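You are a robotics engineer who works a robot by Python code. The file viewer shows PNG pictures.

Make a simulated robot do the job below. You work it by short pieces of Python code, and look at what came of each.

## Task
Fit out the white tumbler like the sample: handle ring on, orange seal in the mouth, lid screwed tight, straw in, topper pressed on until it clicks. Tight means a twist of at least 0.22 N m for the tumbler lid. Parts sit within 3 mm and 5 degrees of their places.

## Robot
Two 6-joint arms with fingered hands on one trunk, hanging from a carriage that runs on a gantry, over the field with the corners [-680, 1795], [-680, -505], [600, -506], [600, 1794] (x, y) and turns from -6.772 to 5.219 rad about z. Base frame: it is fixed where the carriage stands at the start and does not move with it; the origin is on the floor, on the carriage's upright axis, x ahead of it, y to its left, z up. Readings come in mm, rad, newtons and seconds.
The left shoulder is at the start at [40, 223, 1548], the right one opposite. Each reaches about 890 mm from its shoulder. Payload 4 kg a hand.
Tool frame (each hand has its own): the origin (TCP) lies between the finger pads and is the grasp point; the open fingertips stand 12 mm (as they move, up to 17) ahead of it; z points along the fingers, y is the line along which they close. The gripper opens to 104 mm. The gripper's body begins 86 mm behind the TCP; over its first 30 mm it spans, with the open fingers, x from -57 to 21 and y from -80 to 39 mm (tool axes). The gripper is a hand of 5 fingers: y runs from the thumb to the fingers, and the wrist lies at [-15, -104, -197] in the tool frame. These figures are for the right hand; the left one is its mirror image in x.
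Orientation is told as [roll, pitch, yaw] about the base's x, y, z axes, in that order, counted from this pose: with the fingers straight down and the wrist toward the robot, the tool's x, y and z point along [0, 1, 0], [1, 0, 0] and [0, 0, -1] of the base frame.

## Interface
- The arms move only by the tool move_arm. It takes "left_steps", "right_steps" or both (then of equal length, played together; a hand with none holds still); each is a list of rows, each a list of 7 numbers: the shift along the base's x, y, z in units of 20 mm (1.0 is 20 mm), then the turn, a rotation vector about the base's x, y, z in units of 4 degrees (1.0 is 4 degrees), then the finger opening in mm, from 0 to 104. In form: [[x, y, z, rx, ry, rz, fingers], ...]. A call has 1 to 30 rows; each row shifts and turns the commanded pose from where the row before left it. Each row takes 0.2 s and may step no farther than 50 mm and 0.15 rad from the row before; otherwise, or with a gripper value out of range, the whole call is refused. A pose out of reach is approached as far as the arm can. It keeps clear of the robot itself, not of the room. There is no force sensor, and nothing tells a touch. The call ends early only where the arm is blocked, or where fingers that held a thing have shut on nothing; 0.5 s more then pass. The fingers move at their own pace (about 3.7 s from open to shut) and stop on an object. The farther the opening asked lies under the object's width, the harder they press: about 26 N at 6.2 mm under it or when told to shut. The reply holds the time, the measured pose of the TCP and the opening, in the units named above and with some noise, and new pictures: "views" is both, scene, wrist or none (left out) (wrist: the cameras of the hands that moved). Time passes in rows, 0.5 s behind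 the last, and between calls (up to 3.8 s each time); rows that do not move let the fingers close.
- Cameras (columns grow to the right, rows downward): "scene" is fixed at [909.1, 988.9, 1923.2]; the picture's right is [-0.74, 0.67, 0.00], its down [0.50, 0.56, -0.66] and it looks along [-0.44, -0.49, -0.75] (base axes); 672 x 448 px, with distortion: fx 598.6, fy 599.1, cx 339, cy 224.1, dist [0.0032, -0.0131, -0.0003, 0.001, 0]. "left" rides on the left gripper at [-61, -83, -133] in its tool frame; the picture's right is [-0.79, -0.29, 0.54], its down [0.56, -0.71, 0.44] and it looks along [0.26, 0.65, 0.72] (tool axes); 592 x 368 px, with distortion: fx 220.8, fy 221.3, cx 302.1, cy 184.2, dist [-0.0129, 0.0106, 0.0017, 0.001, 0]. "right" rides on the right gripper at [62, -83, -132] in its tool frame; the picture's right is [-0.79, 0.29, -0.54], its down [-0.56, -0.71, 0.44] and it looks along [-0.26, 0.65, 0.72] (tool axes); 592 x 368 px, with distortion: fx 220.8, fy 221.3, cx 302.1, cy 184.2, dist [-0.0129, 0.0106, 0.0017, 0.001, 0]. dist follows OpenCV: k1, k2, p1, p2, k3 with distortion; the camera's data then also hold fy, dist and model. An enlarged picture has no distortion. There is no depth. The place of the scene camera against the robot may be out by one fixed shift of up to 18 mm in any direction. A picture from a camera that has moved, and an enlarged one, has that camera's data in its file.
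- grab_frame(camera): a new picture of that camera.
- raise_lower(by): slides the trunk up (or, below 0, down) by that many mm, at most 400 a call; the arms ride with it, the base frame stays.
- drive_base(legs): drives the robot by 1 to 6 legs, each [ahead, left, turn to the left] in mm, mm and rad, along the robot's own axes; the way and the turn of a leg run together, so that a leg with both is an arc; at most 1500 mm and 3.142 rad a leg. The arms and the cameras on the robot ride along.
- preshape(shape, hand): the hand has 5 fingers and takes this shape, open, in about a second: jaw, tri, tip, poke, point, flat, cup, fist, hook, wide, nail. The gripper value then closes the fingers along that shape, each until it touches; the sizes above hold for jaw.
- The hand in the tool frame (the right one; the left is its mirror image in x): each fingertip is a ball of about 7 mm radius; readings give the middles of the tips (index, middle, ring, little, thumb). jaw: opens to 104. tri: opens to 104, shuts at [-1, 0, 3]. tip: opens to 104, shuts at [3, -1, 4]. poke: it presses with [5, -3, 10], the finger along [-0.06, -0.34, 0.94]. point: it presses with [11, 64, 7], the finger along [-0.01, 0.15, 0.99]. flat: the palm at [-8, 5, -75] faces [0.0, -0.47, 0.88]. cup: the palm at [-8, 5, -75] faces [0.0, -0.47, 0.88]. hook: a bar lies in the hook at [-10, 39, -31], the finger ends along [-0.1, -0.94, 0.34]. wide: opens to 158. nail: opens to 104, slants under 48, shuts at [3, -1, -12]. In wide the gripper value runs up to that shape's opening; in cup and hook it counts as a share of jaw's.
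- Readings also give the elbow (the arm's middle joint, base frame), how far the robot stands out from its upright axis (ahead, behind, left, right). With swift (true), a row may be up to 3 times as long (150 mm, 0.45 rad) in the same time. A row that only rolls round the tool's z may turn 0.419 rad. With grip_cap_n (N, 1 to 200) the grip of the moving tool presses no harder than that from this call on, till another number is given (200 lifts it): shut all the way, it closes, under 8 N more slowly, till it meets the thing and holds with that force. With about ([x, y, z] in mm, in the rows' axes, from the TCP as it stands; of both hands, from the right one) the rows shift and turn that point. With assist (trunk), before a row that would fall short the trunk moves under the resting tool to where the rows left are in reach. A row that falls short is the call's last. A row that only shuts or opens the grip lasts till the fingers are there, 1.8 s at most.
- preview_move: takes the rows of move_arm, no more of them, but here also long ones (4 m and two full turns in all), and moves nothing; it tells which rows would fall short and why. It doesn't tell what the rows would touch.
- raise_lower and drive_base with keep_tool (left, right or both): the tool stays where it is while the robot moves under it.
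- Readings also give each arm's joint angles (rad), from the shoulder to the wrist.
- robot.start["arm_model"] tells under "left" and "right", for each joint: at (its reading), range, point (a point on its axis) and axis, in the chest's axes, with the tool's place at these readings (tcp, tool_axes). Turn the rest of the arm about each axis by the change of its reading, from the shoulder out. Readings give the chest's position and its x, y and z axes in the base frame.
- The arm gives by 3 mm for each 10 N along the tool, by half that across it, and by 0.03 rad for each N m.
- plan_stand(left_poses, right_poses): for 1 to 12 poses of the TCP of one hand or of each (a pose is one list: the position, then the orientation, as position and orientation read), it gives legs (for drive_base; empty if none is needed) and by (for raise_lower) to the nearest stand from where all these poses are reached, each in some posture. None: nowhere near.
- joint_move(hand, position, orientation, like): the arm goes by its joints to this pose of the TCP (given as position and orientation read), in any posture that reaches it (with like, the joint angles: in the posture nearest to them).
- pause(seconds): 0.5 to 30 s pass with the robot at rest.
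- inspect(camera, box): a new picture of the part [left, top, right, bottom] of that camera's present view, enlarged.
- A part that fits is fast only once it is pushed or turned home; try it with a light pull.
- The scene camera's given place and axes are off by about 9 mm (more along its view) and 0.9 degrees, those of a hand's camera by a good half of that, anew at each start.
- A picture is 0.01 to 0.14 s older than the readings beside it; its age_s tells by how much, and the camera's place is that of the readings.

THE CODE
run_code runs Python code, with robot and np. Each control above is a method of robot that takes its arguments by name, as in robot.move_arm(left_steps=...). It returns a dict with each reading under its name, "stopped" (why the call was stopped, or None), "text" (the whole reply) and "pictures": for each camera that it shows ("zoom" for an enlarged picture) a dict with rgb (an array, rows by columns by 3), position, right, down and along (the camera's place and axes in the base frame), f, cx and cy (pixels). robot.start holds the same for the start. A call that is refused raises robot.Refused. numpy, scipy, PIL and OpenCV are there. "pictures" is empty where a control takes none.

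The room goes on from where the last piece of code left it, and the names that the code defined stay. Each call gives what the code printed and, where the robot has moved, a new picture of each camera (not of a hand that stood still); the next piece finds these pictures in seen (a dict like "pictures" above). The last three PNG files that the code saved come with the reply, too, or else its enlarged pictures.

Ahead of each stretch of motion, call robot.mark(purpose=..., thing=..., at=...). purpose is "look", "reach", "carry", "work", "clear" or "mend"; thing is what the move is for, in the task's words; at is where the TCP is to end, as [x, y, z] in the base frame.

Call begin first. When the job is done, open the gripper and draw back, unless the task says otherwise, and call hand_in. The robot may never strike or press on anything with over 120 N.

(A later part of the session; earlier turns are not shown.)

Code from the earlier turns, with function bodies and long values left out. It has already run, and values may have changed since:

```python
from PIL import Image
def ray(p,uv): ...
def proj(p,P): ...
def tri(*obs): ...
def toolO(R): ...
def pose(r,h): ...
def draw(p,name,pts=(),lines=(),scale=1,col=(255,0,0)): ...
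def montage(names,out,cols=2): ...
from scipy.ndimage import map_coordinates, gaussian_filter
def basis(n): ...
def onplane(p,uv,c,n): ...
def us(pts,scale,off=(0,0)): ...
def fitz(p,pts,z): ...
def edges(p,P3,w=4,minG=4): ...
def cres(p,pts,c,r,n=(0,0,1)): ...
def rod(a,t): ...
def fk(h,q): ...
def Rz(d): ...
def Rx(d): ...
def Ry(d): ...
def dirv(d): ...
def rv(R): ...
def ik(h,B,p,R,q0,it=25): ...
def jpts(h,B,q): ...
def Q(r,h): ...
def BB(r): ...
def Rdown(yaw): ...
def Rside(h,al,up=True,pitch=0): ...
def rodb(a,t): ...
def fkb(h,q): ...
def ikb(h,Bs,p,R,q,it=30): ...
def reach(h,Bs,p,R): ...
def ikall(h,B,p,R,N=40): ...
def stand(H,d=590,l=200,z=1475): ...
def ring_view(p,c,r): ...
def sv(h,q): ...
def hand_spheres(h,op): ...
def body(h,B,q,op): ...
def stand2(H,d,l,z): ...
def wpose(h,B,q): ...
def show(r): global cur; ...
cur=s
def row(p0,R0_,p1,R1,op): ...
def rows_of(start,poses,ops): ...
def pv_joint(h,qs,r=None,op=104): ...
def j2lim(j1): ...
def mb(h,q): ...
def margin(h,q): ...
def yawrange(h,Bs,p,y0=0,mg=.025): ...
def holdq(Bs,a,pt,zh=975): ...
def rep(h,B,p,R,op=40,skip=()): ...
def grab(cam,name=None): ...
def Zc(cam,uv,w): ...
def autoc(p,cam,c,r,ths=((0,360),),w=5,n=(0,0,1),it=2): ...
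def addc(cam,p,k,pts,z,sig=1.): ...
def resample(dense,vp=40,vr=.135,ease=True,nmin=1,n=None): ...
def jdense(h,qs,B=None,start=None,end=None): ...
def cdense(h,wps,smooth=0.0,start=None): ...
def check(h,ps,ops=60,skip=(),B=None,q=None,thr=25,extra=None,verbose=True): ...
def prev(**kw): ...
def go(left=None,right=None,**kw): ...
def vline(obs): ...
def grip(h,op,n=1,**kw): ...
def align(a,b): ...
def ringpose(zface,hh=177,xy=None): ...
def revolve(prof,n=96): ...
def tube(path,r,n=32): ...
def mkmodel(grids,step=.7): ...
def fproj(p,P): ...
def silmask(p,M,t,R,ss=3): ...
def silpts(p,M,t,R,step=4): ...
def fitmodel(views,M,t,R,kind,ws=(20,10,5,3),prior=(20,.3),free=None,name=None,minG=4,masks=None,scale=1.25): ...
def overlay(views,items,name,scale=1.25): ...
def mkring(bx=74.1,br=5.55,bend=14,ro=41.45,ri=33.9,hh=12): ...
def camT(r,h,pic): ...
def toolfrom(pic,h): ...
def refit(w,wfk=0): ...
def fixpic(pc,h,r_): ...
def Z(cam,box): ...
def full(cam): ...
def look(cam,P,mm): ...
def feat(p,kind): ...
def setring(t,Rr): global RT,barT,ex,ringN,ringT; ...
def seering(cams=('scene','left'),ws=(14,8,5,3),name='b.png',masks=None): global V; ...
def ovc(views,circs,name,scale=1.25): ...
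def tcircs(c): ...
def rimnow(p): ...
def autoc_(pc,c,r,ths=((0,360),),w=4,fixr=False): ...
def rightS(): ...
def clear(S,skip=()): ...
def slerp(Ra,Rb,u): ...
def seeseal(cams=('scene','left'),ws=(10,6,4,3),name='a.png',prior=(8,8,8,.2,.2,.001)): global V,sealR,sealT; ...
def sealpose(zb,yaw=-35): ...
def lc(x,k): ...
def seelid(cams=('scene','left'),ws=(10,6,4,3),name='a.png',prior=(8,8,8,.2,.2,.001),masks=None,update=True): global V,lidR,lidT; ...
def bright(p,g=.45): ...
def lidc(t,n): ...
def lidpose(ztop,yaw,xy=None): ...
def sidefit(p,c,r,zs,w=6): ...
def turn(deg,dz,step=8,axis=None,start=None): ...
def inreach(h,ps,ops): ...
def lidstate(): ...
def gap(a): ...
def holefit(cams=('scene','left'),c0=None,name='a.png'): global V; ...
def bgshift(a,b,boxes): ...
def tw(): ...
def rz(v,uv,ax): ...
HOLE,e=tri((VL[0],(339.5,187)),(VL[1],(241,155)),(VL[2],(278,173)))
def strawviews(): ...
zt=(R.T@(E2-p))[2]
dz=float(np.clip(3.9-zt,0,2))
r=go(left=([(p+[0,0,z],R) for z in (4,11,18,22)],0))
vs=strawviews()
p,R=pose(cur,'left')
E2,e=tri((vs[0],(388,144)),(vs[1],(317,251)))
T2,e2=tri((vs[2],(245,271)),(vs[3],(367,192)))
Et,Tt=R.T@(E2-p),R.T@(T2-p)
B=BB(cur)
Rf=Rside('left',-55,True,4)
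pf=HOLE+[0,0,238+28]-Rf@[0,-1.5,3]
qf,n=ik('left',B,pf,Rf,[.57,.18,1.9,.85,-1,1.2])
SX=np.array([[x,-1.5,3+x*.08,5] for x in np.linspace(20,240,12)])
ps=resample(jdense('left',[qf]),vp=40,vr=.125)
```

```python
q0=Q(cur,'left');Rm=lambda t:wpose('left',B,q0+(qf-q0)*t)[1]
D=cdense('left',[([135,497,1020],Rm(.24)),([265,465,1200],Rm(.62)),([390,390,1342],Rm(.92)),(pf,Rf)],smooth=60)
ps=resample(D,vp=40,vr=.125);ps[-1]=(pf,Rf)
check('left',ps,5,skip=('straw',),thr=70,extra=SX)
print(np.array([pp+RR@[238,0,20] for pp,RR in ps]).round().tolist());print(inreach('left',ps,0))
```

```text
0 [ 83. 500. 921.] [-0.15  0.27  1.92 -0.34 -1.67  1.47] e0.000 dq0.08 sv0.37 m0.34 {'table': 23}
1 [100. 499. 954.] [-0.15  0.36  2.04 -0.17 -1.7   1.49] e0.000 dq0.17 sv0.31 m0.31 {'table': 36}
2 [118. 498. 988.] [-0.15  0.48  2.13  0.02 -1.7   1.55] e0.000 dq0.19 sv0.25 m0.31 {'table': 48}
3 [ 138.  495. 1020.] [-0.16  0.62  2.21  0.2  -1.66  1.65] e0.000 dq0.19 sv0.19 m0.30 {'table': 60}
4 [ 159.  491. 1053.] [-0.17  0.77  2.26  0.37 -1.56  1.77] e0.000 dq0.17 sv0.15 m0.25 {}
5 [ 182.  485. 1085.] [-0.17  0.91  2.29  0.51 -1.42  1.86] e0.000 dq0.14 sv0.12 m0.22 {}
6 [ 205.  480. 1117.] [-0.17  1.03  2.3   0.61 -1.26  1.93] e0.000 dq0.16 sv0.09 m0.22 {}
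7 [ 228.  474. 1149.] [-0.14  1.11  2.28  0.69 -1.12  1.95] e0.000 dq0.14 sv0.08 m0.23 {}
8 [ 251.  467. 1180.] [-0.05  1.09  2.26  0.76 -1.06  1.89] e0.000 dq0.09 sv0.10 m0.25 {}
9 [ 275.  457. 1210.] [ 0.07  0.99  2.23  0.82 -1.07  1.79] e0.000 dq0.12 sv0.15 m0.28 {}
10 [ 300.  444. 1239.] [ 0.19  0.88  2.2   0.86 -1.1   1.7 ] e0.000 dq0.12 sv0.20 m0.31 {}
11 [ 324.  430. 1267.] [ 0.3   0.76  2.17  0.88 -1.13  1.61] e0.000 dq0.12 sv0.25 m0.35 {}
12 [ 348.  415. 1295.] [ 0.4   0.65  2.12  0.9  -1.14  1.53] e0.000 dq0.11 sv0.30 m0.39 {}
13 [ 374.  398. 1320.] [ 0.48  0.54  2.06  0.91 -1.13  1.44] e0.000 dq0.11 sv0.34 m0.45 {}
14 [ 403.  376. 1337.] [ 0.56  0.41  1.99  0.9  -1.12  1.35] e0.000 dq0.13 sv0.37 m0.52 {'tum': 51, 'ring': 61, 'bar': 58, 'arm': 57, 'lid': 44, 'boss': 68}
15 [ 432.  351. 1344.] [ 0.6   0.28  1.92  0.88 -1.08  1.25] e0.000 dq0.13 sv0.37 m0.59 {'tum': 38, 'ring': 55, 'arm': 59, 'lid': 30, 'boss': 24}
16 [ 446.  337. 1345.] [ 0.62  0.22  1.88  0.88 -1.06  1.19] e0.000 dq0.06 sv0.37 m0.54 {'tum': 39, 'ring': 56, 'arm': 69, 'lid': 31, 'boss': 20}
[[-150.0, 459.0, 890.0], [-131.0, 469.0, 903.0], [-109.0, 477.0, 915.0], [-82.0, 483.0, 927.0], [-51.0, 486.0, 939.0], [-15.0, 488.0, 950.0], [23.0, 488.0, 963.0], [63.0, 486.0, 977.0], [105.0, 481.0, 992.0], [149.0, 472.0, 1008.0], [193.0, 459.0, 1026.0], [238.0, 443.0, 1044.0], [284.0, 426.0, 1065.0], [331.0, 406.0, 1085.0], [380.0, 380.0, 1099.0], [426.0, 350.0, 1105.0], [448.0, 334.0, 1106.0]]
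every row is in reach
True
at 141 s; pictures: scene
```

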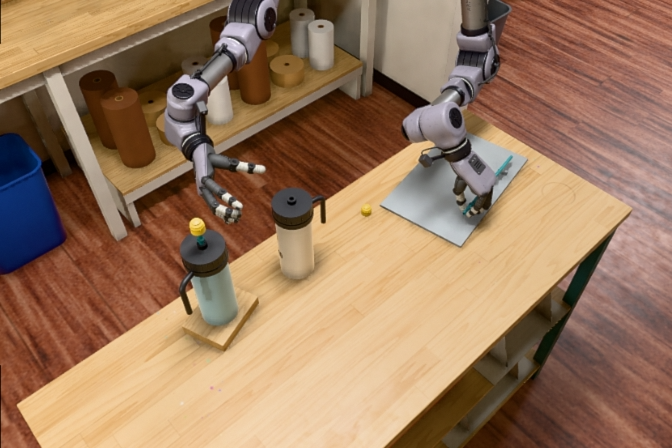

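```python
D=cdense('left',[([175,470,1025],Rm(.24)),([320,412,1205],Rm(.62)),([405,366,1340],Rm(.92)),(pf,Rf)],smooth=50)
ps=resample(D,vp=40,vr=.125);ps[-1]=(pf,Rf)
check('left',ps,5,skip=('straw',),thr=70,extra=SX)
print(np.array([pp+RR@[238,0,20] for pp,RR in ps]).round().tolist());print(inreach('left',ps,0))
```

```text
0 [ 86. 497. 919.] [-0.14  0.25  1.9  -0.37 -1.67  1.45] e0.000 dq0.05 sv0.39 m0.34 {'table': 23}
1 [111. 490. 949.] [-0.1   0.27  1.99 -0.27 -1.7   1.43] e0.000 dq0.09 sv0.35 m0.30 {'table': 35}
2 [135. 482. 978.] [-0.06  0.3   2.06 -0.17 -1.74  1.42] e0.000 dq0.10 sv0.31 m0.27 {'table': 47}
3 [ 160.  474. 1007.] [-0.01  0.33  2.11 -0.07 -1.76  1.43] e0.000 dq0.11 sv0.28 m0.25 {'table': 58}
4 [ 184.  466. 1036.] [ 0.03  0.36  2.16  0.04 -1.77  1.45] e0.000 dq0.11 sv0.26 m0.24 {'table': 69}
5 [ 208.  457. 1066.] [ 0.08  0.39  2.2   0.14 -1.76  1.48] e0.000 dq0.10 sv0.24 m0.25 {}
6 [ 231.  447. 1095.] [ 0.12  0.41  2.22  0.24 -1.73  1.5 ] e0.000 dq0.10 sv0.23 m0.28 {}
7 [ 255.  438. 1124.] [ 0.17  0.43  2.23  0.33 -1.69  1.52] e0.000 dq0.09 sv0.23 m0.28 {}
8 [ 279.  429. 1154.] [ 0.23  0.45  2.23  0.42 -1.64  1.54] e0.000 dq0.08 sv0.24 m0.29 {}
9 [ 302.  419. 1183.] [ 0.29  0.45  2.21  0.49 -1.58  1.54] e0.000 dq0.08 sv0.25 m0.30 {}
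10 [ 324.  409. 1213.] [ 0.34  0.45  2.19  0.57 -1.51  1.53] e0.000 dq0.07 sv0.27 m0.32 {}
11 [ 344.  399. 1243.] [ 0.39  0.44  2.16  0.63 -1.43  1.51] e0.000 dq0.08 sv0.29 m0.35 {}
12 [ 363.  389. 1273.] [ 0.44  0.42  2.13  0.7  -1.35  1.48] e0.000 dq0.08 sv0.32 m0.38 {}
13 [ 382.  379. 1303.] [ 0.5   0.4   2.08  0.76 -1.27  1.44] e0.000 dq0.08 sv0.35 m0.43 {'bar': 64}
14 [ 403.  366. 1327.] [ 0.55  0.35  2.02  0.81 -1.19  1.37] e0.000 dq0.08 sv0.37 m0.49 {'tum': 50, 'ring': 58, 'bar': 47, 'arm': 48, 'lid': 44}
15 [ 430.  348. 1343.] [ 0.6   0.27  1.93  0.85 -1.11  1.26] e0.000 dq0.11 sv0.38 m0.58 {'tum': 37, 'ring': 54, 'bar': 67, 'arm': 56, 'lid': 29, 'boss': 26}
16 [ 446.  337. 1345.] [ 0.62  0.22  1.88  0.88 -1.06  1.19] e0.000 dq0.07 sv0.37 m0.54 {'tum': 39, 'ring': 56, 'arm': 69, 'lid': 31, 'boss': 20}
[[-147.0, 455.0, 890.0], [-121.0, 457.0, 902.0], [-93.0, 457.0, 914.0], [-64.0, 457.0, 925.0], [-33.0, 456.0, 936.0], [1.0, 454.0, 946.0], [36.0, 451.0, 957.0], [74.0, 446.0, 969.0], [113.0, 440.0, 981.0], [154.0, 433.0, 996.0], [197.0, 424.0, 1012.0], [239.0, 414.0, 1029.0], [281.0, 402.0, 1049.0], [324.0, 389.0, 1071.0], [370.0, 372.0, 1091.0], [421.0, 349.0, 1104.0], [448.0, 334.0, 1106.0]]
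every row is in reach
True
at 141 s; pictures: scene
```

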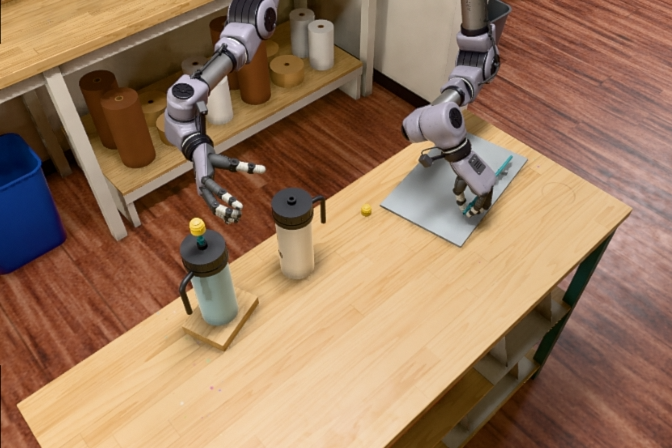

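```python
def soft(D,n,ramp=(.25,.55,.85)):
    f=resample(D,vp=40,vr=.125,ease=False,n=400);w=np.ones(n);k=len(ramp);w[:k]=ramp;w[-k:]=ramp[::-1]
    return [f[min(399,int(round(t*400))-1)] for t in np.cumsum(w)/w.sum()]
ps=soft(D,20);r=go(left=(ps,0));print(r['left_fingertips'])
def tipviews(z=12):
    p,R=pose(cur,'left');P=HOLE+[0,0,z];vs=[look('scene',P,100),look('right',P,100),look('left',P,100),look('scene',p-[0,0,20],100),look('left',p,90),look('right',HOLE+[0,0,130],100)]
    for k,v in enumerate(vs): draw(bright(v,.7),f'_o{k}.png')
    montage([f'_o{k}.png' for k in range(6)],'a.png',2);return vs
vs=tipviews()
```

```text
stopped: None t 145.7 base [-136.8  -26.2   16.9 1390.4]
left [446.8, 336.3, 1344.5] [-1.504, 0.0, 0.61] open 3.3 [ 0.63  0.22  1.88  0.87 -1.07  1.19]
right [491.2, 258.3, 1079.5] [1.357, 0.001, 0.507] open 97.8 [ 0.85 -0.19  0.74  1.23 -1.    0.01]
 err left [ 0.74 -0.77 -0.23] [-0.14 -0.1  -0.05]
[[-5.6, 7.2, 3.6], [10.3, 7.4, 4.0], [27.3, -4.9, -63.4], [43.1, -8.5, -69.3], [0.1, -10.3, 3.3]]
at 146 s; pictures: scene, left, a.png
```

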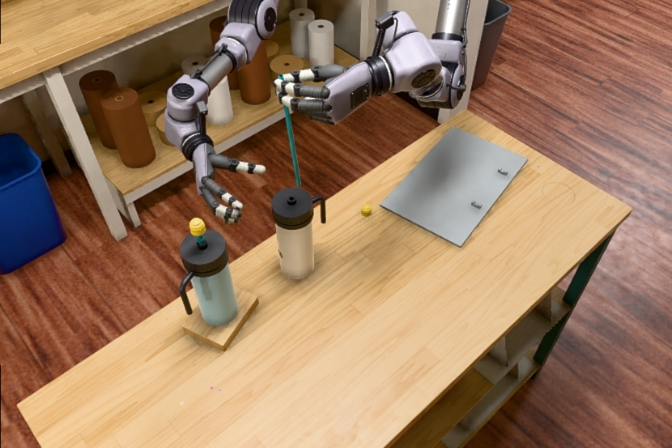

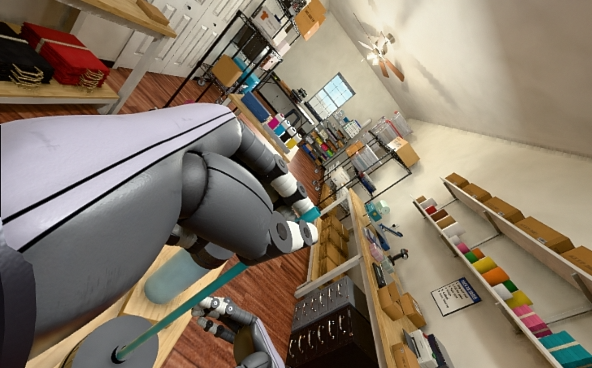

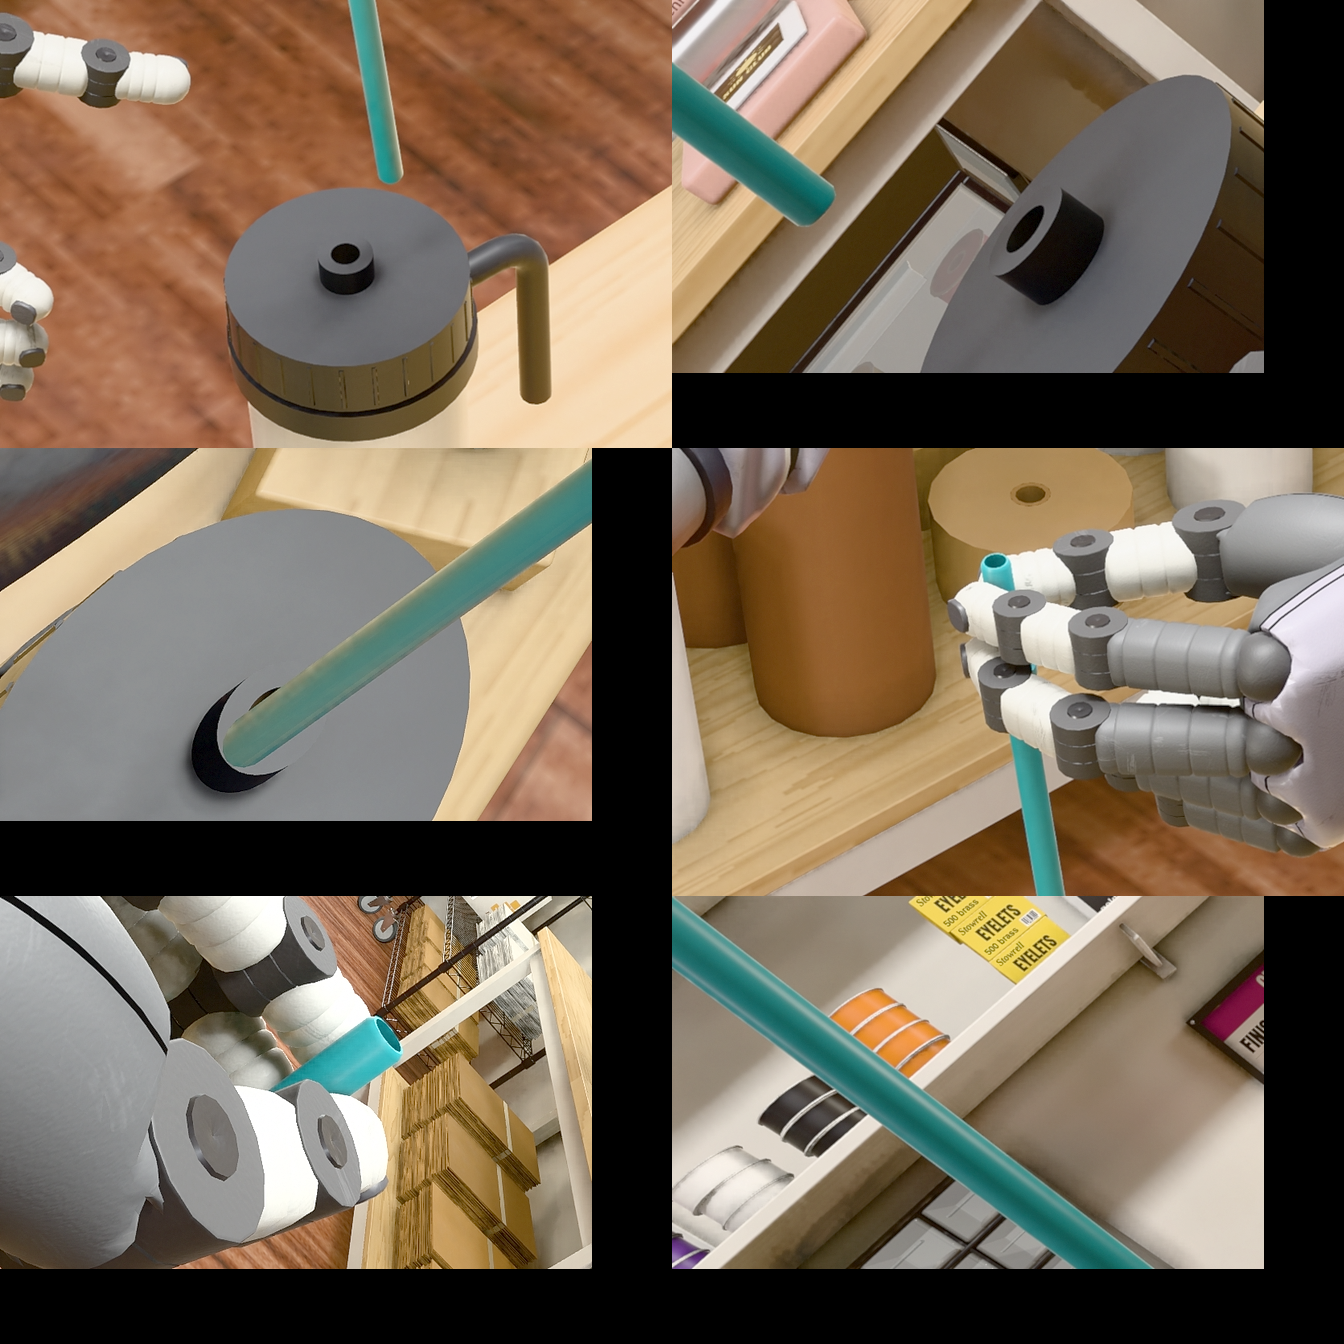

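```python
from scipy.ndimage import label
def holec(v,th=None):
    uv=proj(v,HOLE)[0];g=gaussian_filter(v['rgb'].astype(float).mean(2),.7)
    ring=proj(v,np.array([HOLE+6.9*dirv(a) for a in range(0,360,20)]));hi=np.median(map_coordinates(g,[ring[:,1],ring[:,0]],order=1))
    y,x=np.mgrid[:g.shape[0],:g.shape[1]];near=np.hypot(x-uv[0],y-uv[1])<7;lo=np.percentile(g[near],25)
    L,n=label(g<(hi+lo)/2);k=np.bincount(L[near&(L>0)]).argmax();m=L==k;return np.array([x[m].mean(),y[m].mean()]),m.sum(),uv
BIAS={}
for cam,v in (('scene',vs[0]),('right',vs[1])):
    c,n,uv=holec(v);o,d=ray(v,c);X=o+d*((HOLE-o)@d);BIAS[cam]=dict(position=v['position']+HOLE-X,right=v['right'],down=v['down'],along=v['along']);print(cam,c,n,uv,HOLE-X)
def lk(cam,P,mm):
    v=look(cam,P,mm)
    if cam in BIAS: v.update(BIAS[cam])
    return v
for k,cam in ((0,'scene'),(1,'right'),(3,'scene'),(5,'right')): print(np.abs(vs[k]['along']-BIAS[cam]['along']).max());vs[k].update(BIAS[cam])
STR=mkmodel([revolve([(0,0),(3.1,0),(3.75,1.2),(3.75,214.8),(6.3,216.8),(6.3,220.2),(3.75,222),(3.75,253),(3.3,254),(0,254)],n=48)],step=.6)
Tp,e=tri((vs[0],(392,176)),(vs[1],(147,203)));print(Tp,e)
Ep,e=tri((vs[3],(324,114)),(vs[4],(387,145)));print(Ep,e,np.linalg.norm(Ep-Tp))
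ax=(Ep-Tp)/np.linalg.norm(Ep-Tp)
ts,Rs=fitmodel([vs[0],vs[1],vs[3],vs[5]],STR,Tp,rod(np.cross([0,0,1],ax)/np.linalg.norm(np.cross([0,0,1],ax)),np.arccos(ax[2])),'teal',ws=(8,4,3),name='a.png')
```

```text
scene [345.14 253.6 ] 481 [344.33 252.08] [-0.04 -0.43  0.35]
right [352.83 228.5 ] 860 [354.49 228.78] [ 0.13 -0.08 -0.24]
0.0
0.0
0.0
0.0
[ 430.3   340.1  1107.55] [0.2, 0.2]
[ 446.02  333.86 1359.89] [0.0, 0.0] 252.90152945006406
fit n [89, 80, 100, 195] med 0.73 t [ 430.05  338.78 1107.06] axis [0.0681, -0.0144, 0.9976] tilt 3.99 sd [0.03 0.12 0.07] [0.13 0.03 1.68]
at 146 s; pictures: a.png
```

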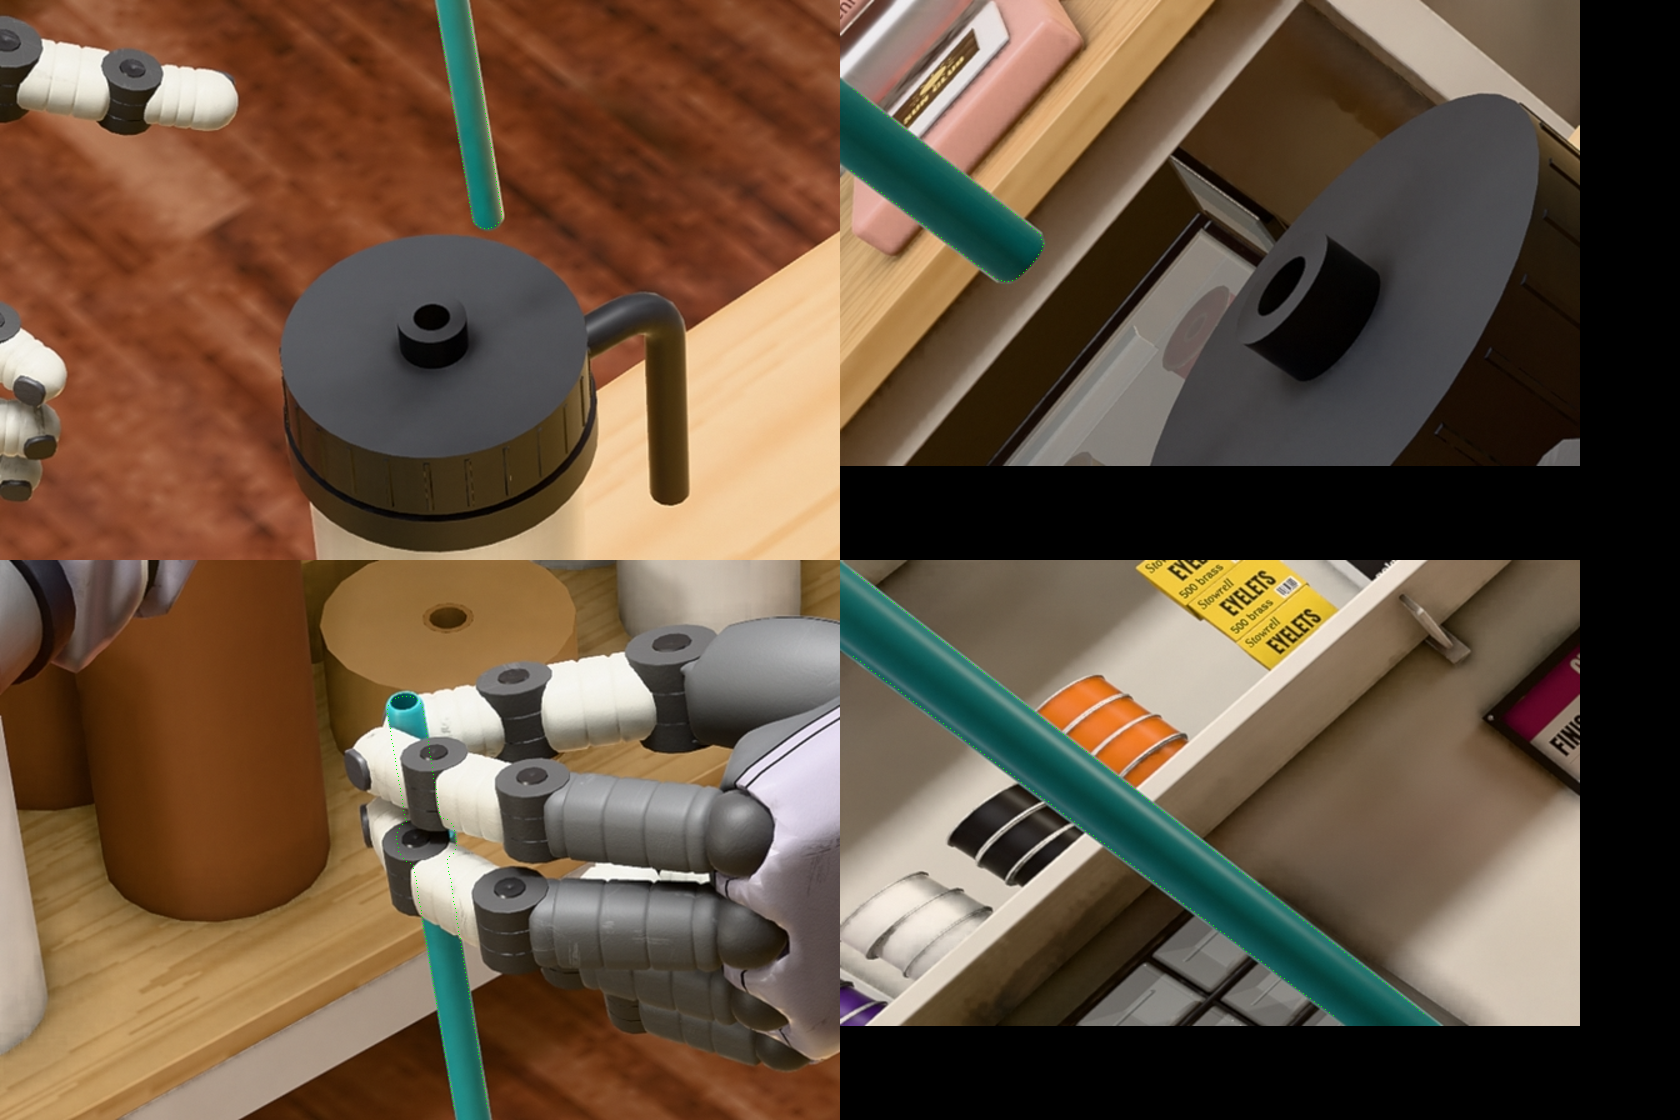

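```python
p,R=pose(cur,'left');Tp=np.array([430.25,339.8,1107.3]);A=align(Ep-Tp,[0,0,1])
pt=HOLE+[0,0,4]+A@(p-Tp);Rt=A@R;print(pt)
ps=soft(cdense('left',[(pt,Rt)]),5,(.4,.9));r=go(left=(ps,0))
def tipviews(z=8):
    p,R=pose(cur,'left');P=HOLE+[0,0,z];vs=[lk('scene',P,100),lk('right',P,100),lk('left',P,100),lk('scene',p-[0,0,20],100),lk('left',p,90),lk('right',HOLE+[0,0,130],100)]
    for k,v in enumerate(vs[:3]):
        c=proj(v,P)[0];w=(70,130,130)[k];x0,y0=int(c[0]-w),int(c[1]-w);CROP[k]=(x0,y0,650/(2*w))
        Image.fromarray(bright(v,.7)['rgb']).crop((x0,y0,x0+2*w,y0+2*w)).resize((650,650),Image.BICUBIC).save(f'_o{k}.png')
    montage([f'_o{k}.png' for k in range(3)],'a.png',3);return vs
CROP={}
def cu(k,x,y): x0,y0,s=CROP[k];return (x0+(x-650*k+.5)/s-.5,y0+(y+.5)/s-.5)
vs=tipviews()
```

```text
[ 448.28  335.84 1320.31]
stopped: None t 147.0 base [-136.8  -26.3   16.9 1390.4]
left [450.3, 334.9, 1318.1] [-1.556, -0.031, 0.611] open 2.6 [ 0.56  0.21  1.86  0.93 -0.94  1.11]
right [491.3, 258.2, 1079.5] [1.357, 0.001, 0.507] open 97.8 [ 0.85 -0.19  0.74  1.23 -1.    0.01]
 err left [ 2.02 -0.94 -2.21] [-0.08  0.41  0.  ]
at 147 s; pictures: scene, left, a.png
```

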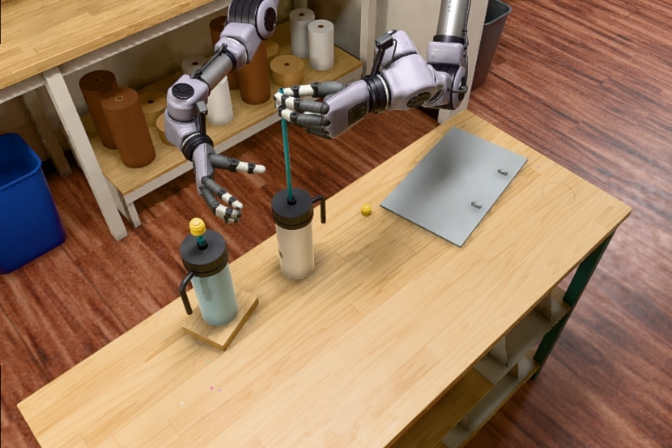

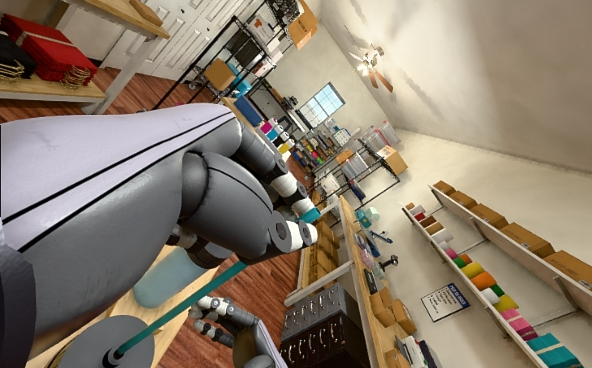

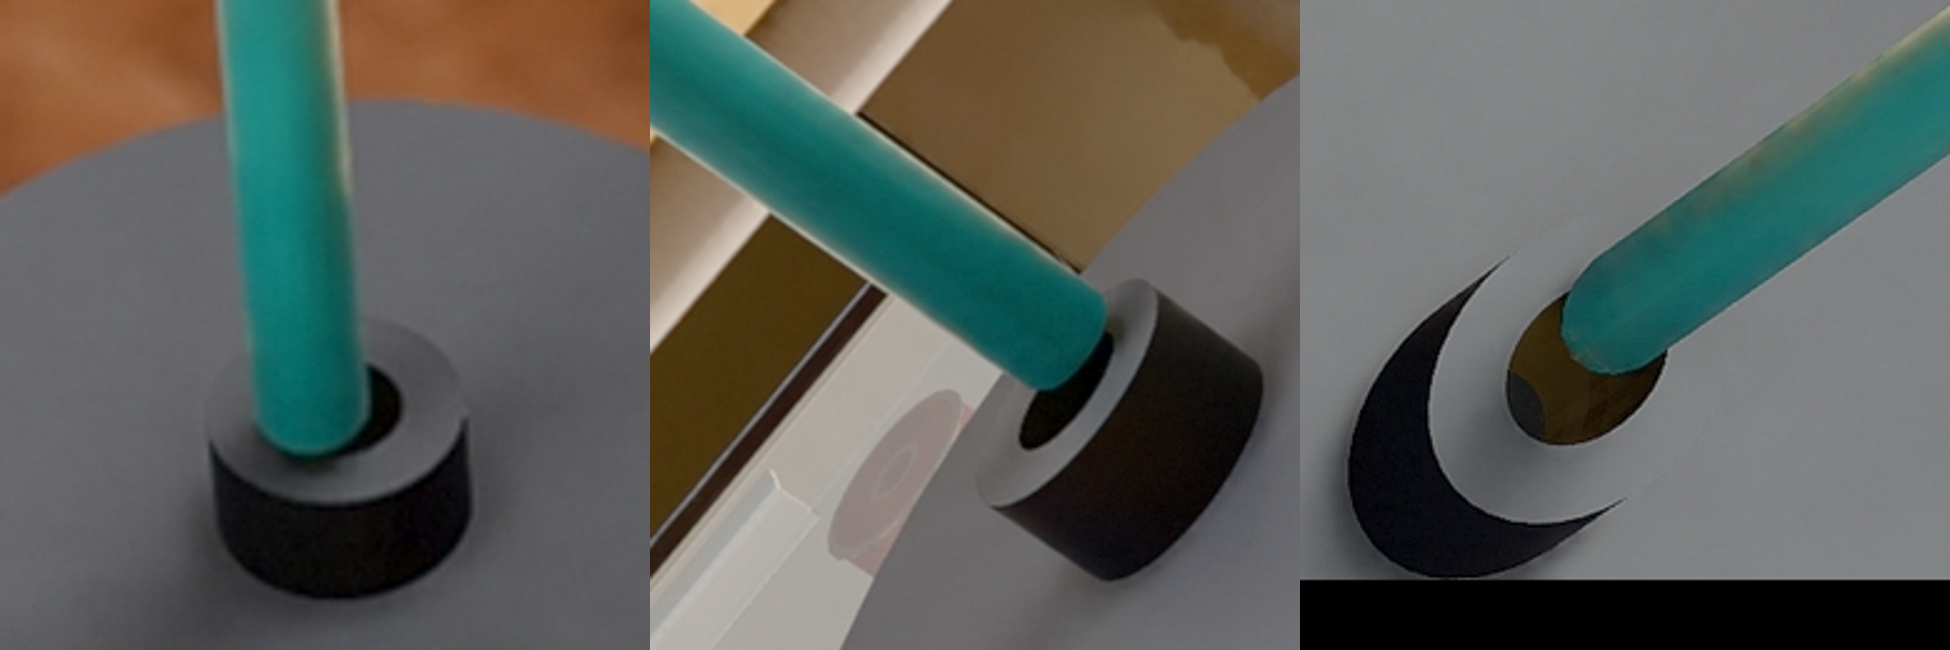

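```python
def rebias(v,uv,P):
    o,d=ray(v,uv);X=o+d*((P-o)@d);w=dict(v);w['position']=v['position']+P-X;print('bias',P-X);return w
vl=rebias(vs[2],cu(2,1587,366),HOLE)
print(proj(vs[0],HOLE),cu(0,336,407),proj(vs[1],HOLE),cu(1,1067,389))
Tp,e=tri((vs[0],cu(0,311,417)),(vs[1],cu(1,1072,344)),(vl,cu(2,1616,318)));print(Tp-HOLE,e)
print(vline([(vs[0],cu(0,309,390)),(vs[1],cu(1,1050,328)),(vl,cu(2,1640,302))])[0]-HOLE[:2])
Ep,e=tri((vs[3],(324,114)),(vs[4],(387,145)));p,R=pose(cur,'left');print(Ep,e,p+R@[-15.5,-1.8,1.3]-HOLE)
```

```text
bias [-0.79  1.   -0.56]
[[339.12 244.46]] (338.9769230769231, 244.26923076923077) [[335.13 213.6 ]] (335.5, 213.3)
[2.51 0.71 1.4 ] [0.2, 0.2, 0.3]
[2.64 0.59]
[ 450.22  331.57 1333.8 ] [1.1, 1.1] [  2.77  -1.42 254.99]
at 147 s; pictures: none, as the robot has not moved
```

```python
p,R=pose(cur,'left');d=np.array([-2.55,-.65,0]);r=go(left=([(p+d*.5,R),(p+d,R)],0));vs=tipviews()
```

```text
stopped: None t 147.8 base [-136.7  -26.2   16.9 1390.4]
left [445.5, 335.2, 1317.8] [-1.554, -0.032, 0.611] open 2.6 [ 0.55  0.21  1.87  0.93 -0.94  1.12]
right [491.2, 258.3, 1079.5] [1.357, 0.001, 0.507] open 97.8 [ 0.85 -0.19  0.74  1.23 -1.    0.01]
 err left [-2.25  0.95 -0.3 ] [0.13 0.02 0.  ]
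at 148 s; pictures: scene, a.png
```

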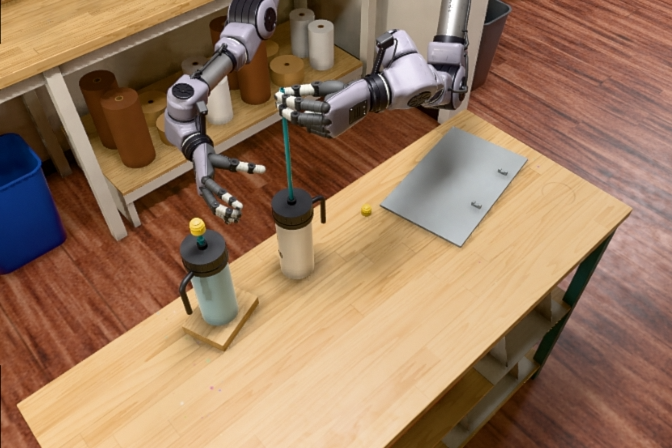

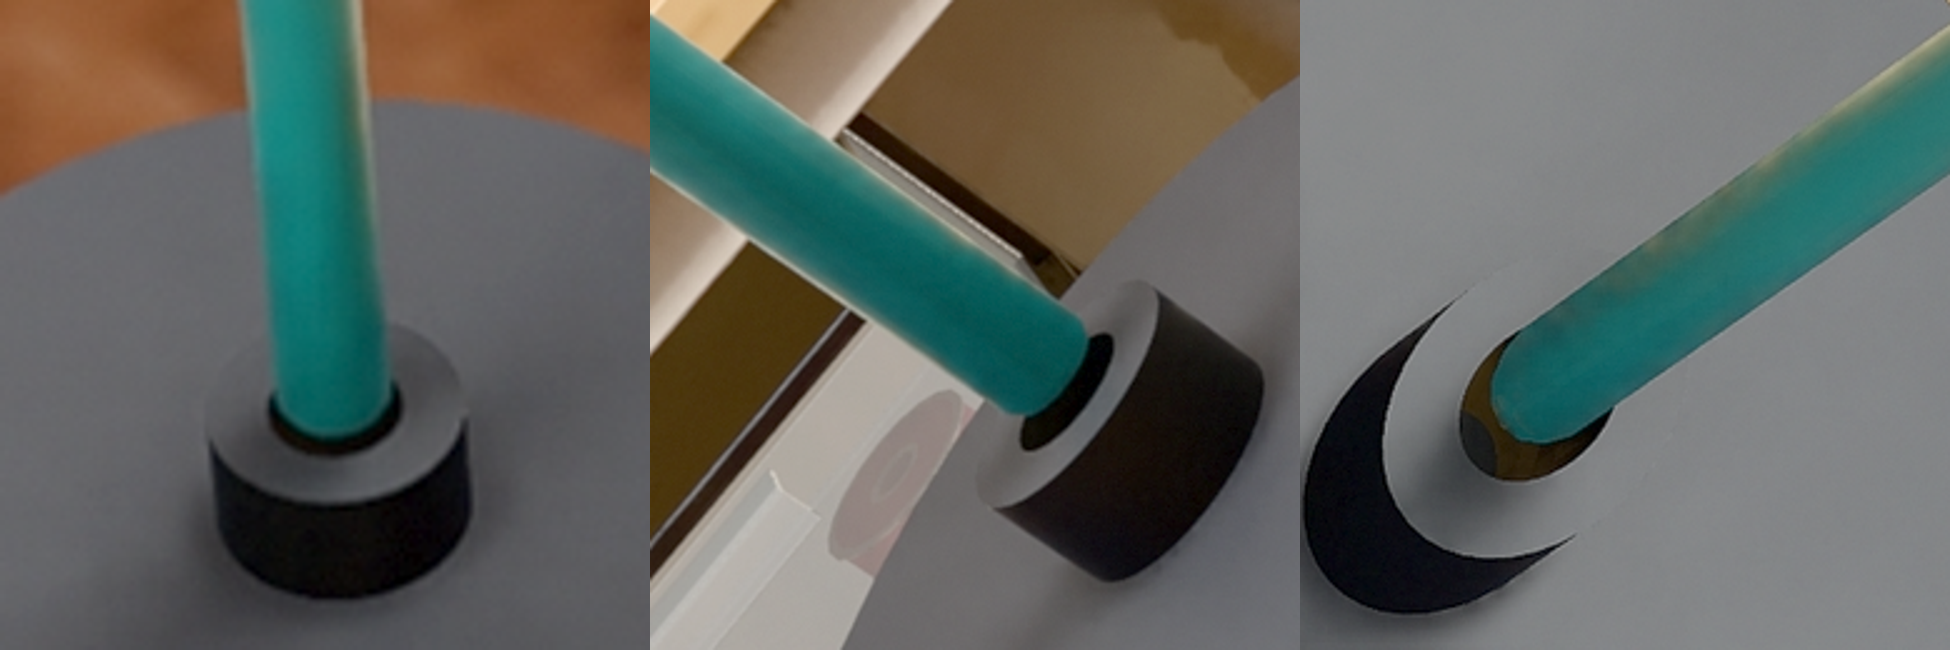

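```python
p,R=pose(cur,'left');r=go(left=([(p-[0,0,z],R) for z in (2.5,6,11,17,22)],0));vs=tipviews()
draw(bright(vs[4],.7),'_o0.png');draw(bright(vs[3],.7),'_o1.png');montage(['_o0.png','_o1.png'],'b.png')
```

```text
stopped: None t 149.0 base [-136.7  -26.2   16.9 1390.4]
left [444.8, 336.0, 1295.7] [-1.554, -0.032, 0.611] open 2.5 [ 0.52  0.22  1.85  0.96 -0.91  1.07]
right [491.3, 258.3, 1079.6] [1.357, 0.001, 0.507] open 97.8 [ 0.85 -0.19  0.74  1.23 -1.    0.01]
 err left [-0.7  0.8 -0.1] [0. 0. 0.]
at 149 s; pictures: scene, left, a.png, b.png
```

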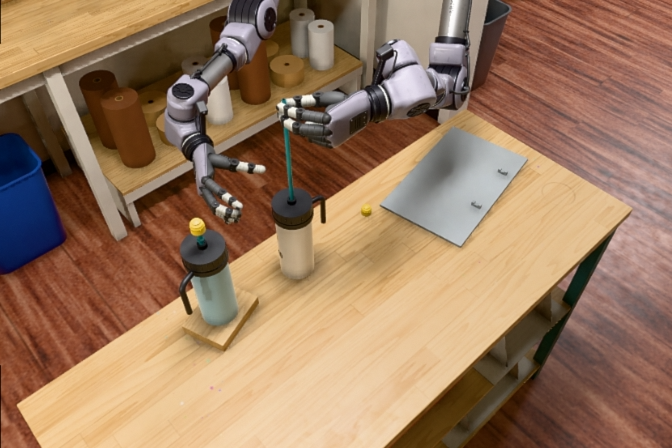

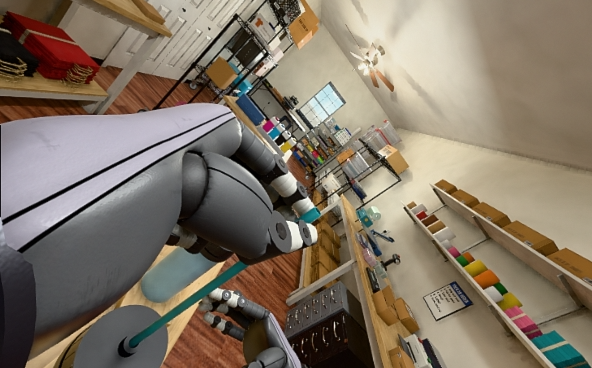

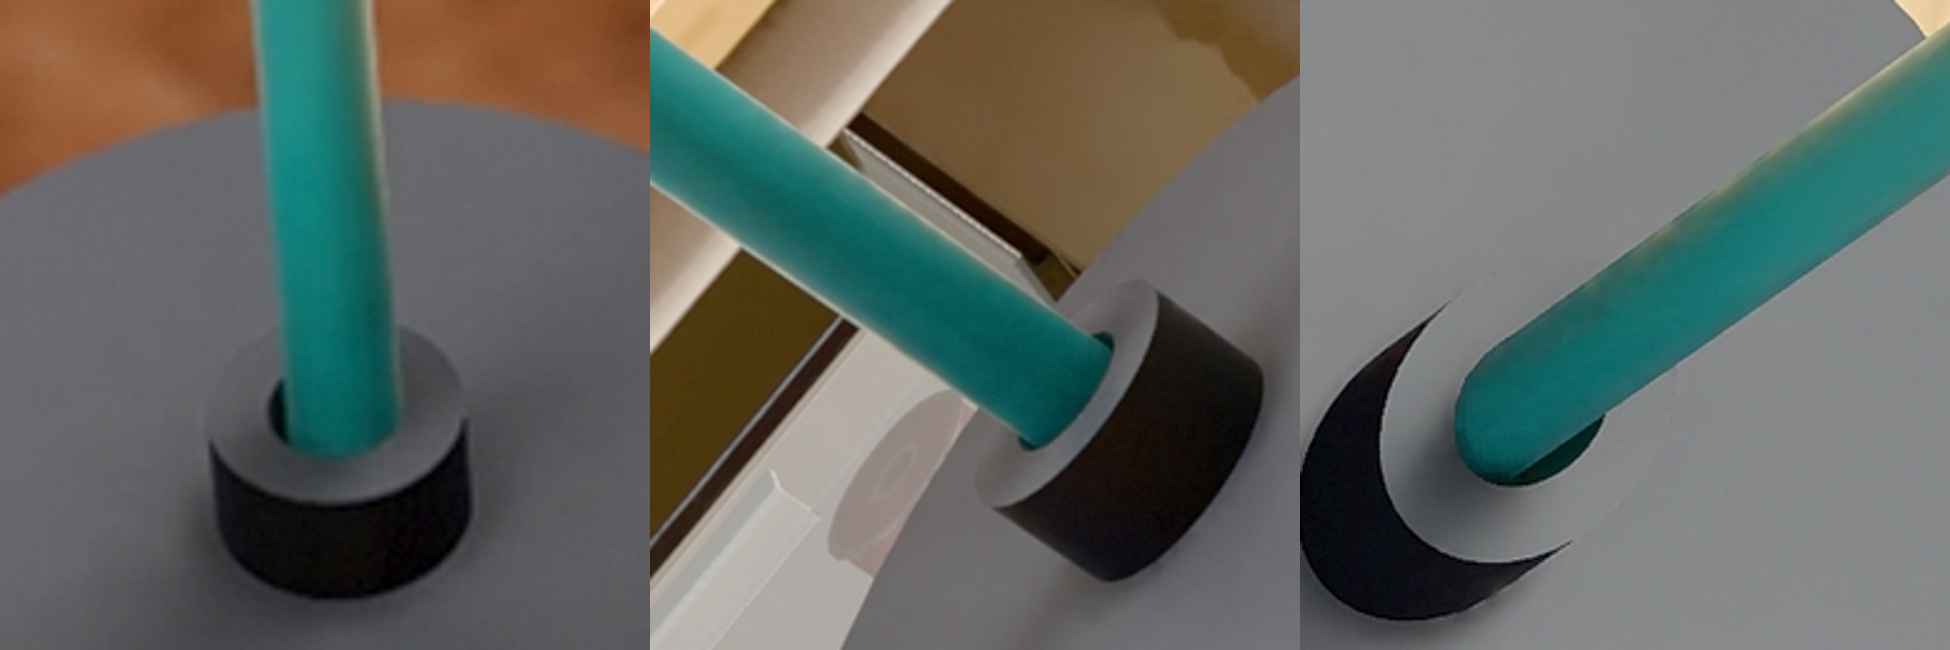

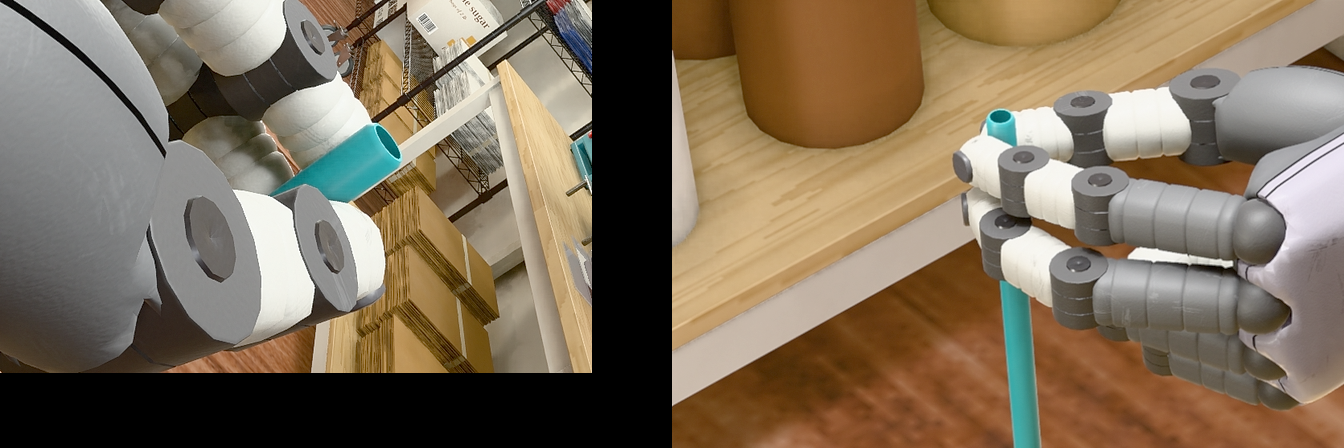

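```python
p,R=pose(cur,'left');pt=np.array([446.5,335.6,1134.]);ps=soft(cdense('left',[(pt,R)]),10,(.3,.7))
check('left',ps[-2:],5,skip=('straw',))
if inreach('left',ps,0):
    r=go(left=(ps,0));vs=tipviews()
    ww=[lk('scene',HOLE+[-20,25,25],100),lk('right',HOLE+[-20,25,20],170),lk('left',HOLE+[0,0,10],200),vs[4]]
    for k,v in enumerate(ww): draw(bright(v,.7),f'_o{k}.png')
    montage([f'_o{k}.png' for k in range(4)],'b.png')
```

```text
0 [ 446.  336. 1140.] [ 0.35  0.22  1.61  1.29 -0.7   0.59] e0.000 dq0.48 sv0.24 m0.44 {'lid': 19, 'boss': 12}
1 [ 446.  336. 1134.] [ 0.35  0.22  1.59  1.31 -0.69  0.56] e0.000 dq0.02 sv0.23 m0.44 {'tum': 21, 'lid': 13, 'boss': 7}
every row is in reach
stopped: None t 151.3 base [-136.8  -26.2   16.9 1390.4]
left [446.9, 332.7, 1134.9] [-1.554, -0.032, 0.611] open 2.5 [ 0.35  0.21  1.6   1.3  -0.69  0.57]
right [491.2, 258.3, 1079.5] [1.357, 0.001, 0.507] open 97.8 [ 0.85 -0.19  0.74  1.23 -1.    0.01]
 err left [ 0.4 -2.9  0.9] [0. 0. 0.]
at 151 s; pictures: scene, left, a.png, b.png
```

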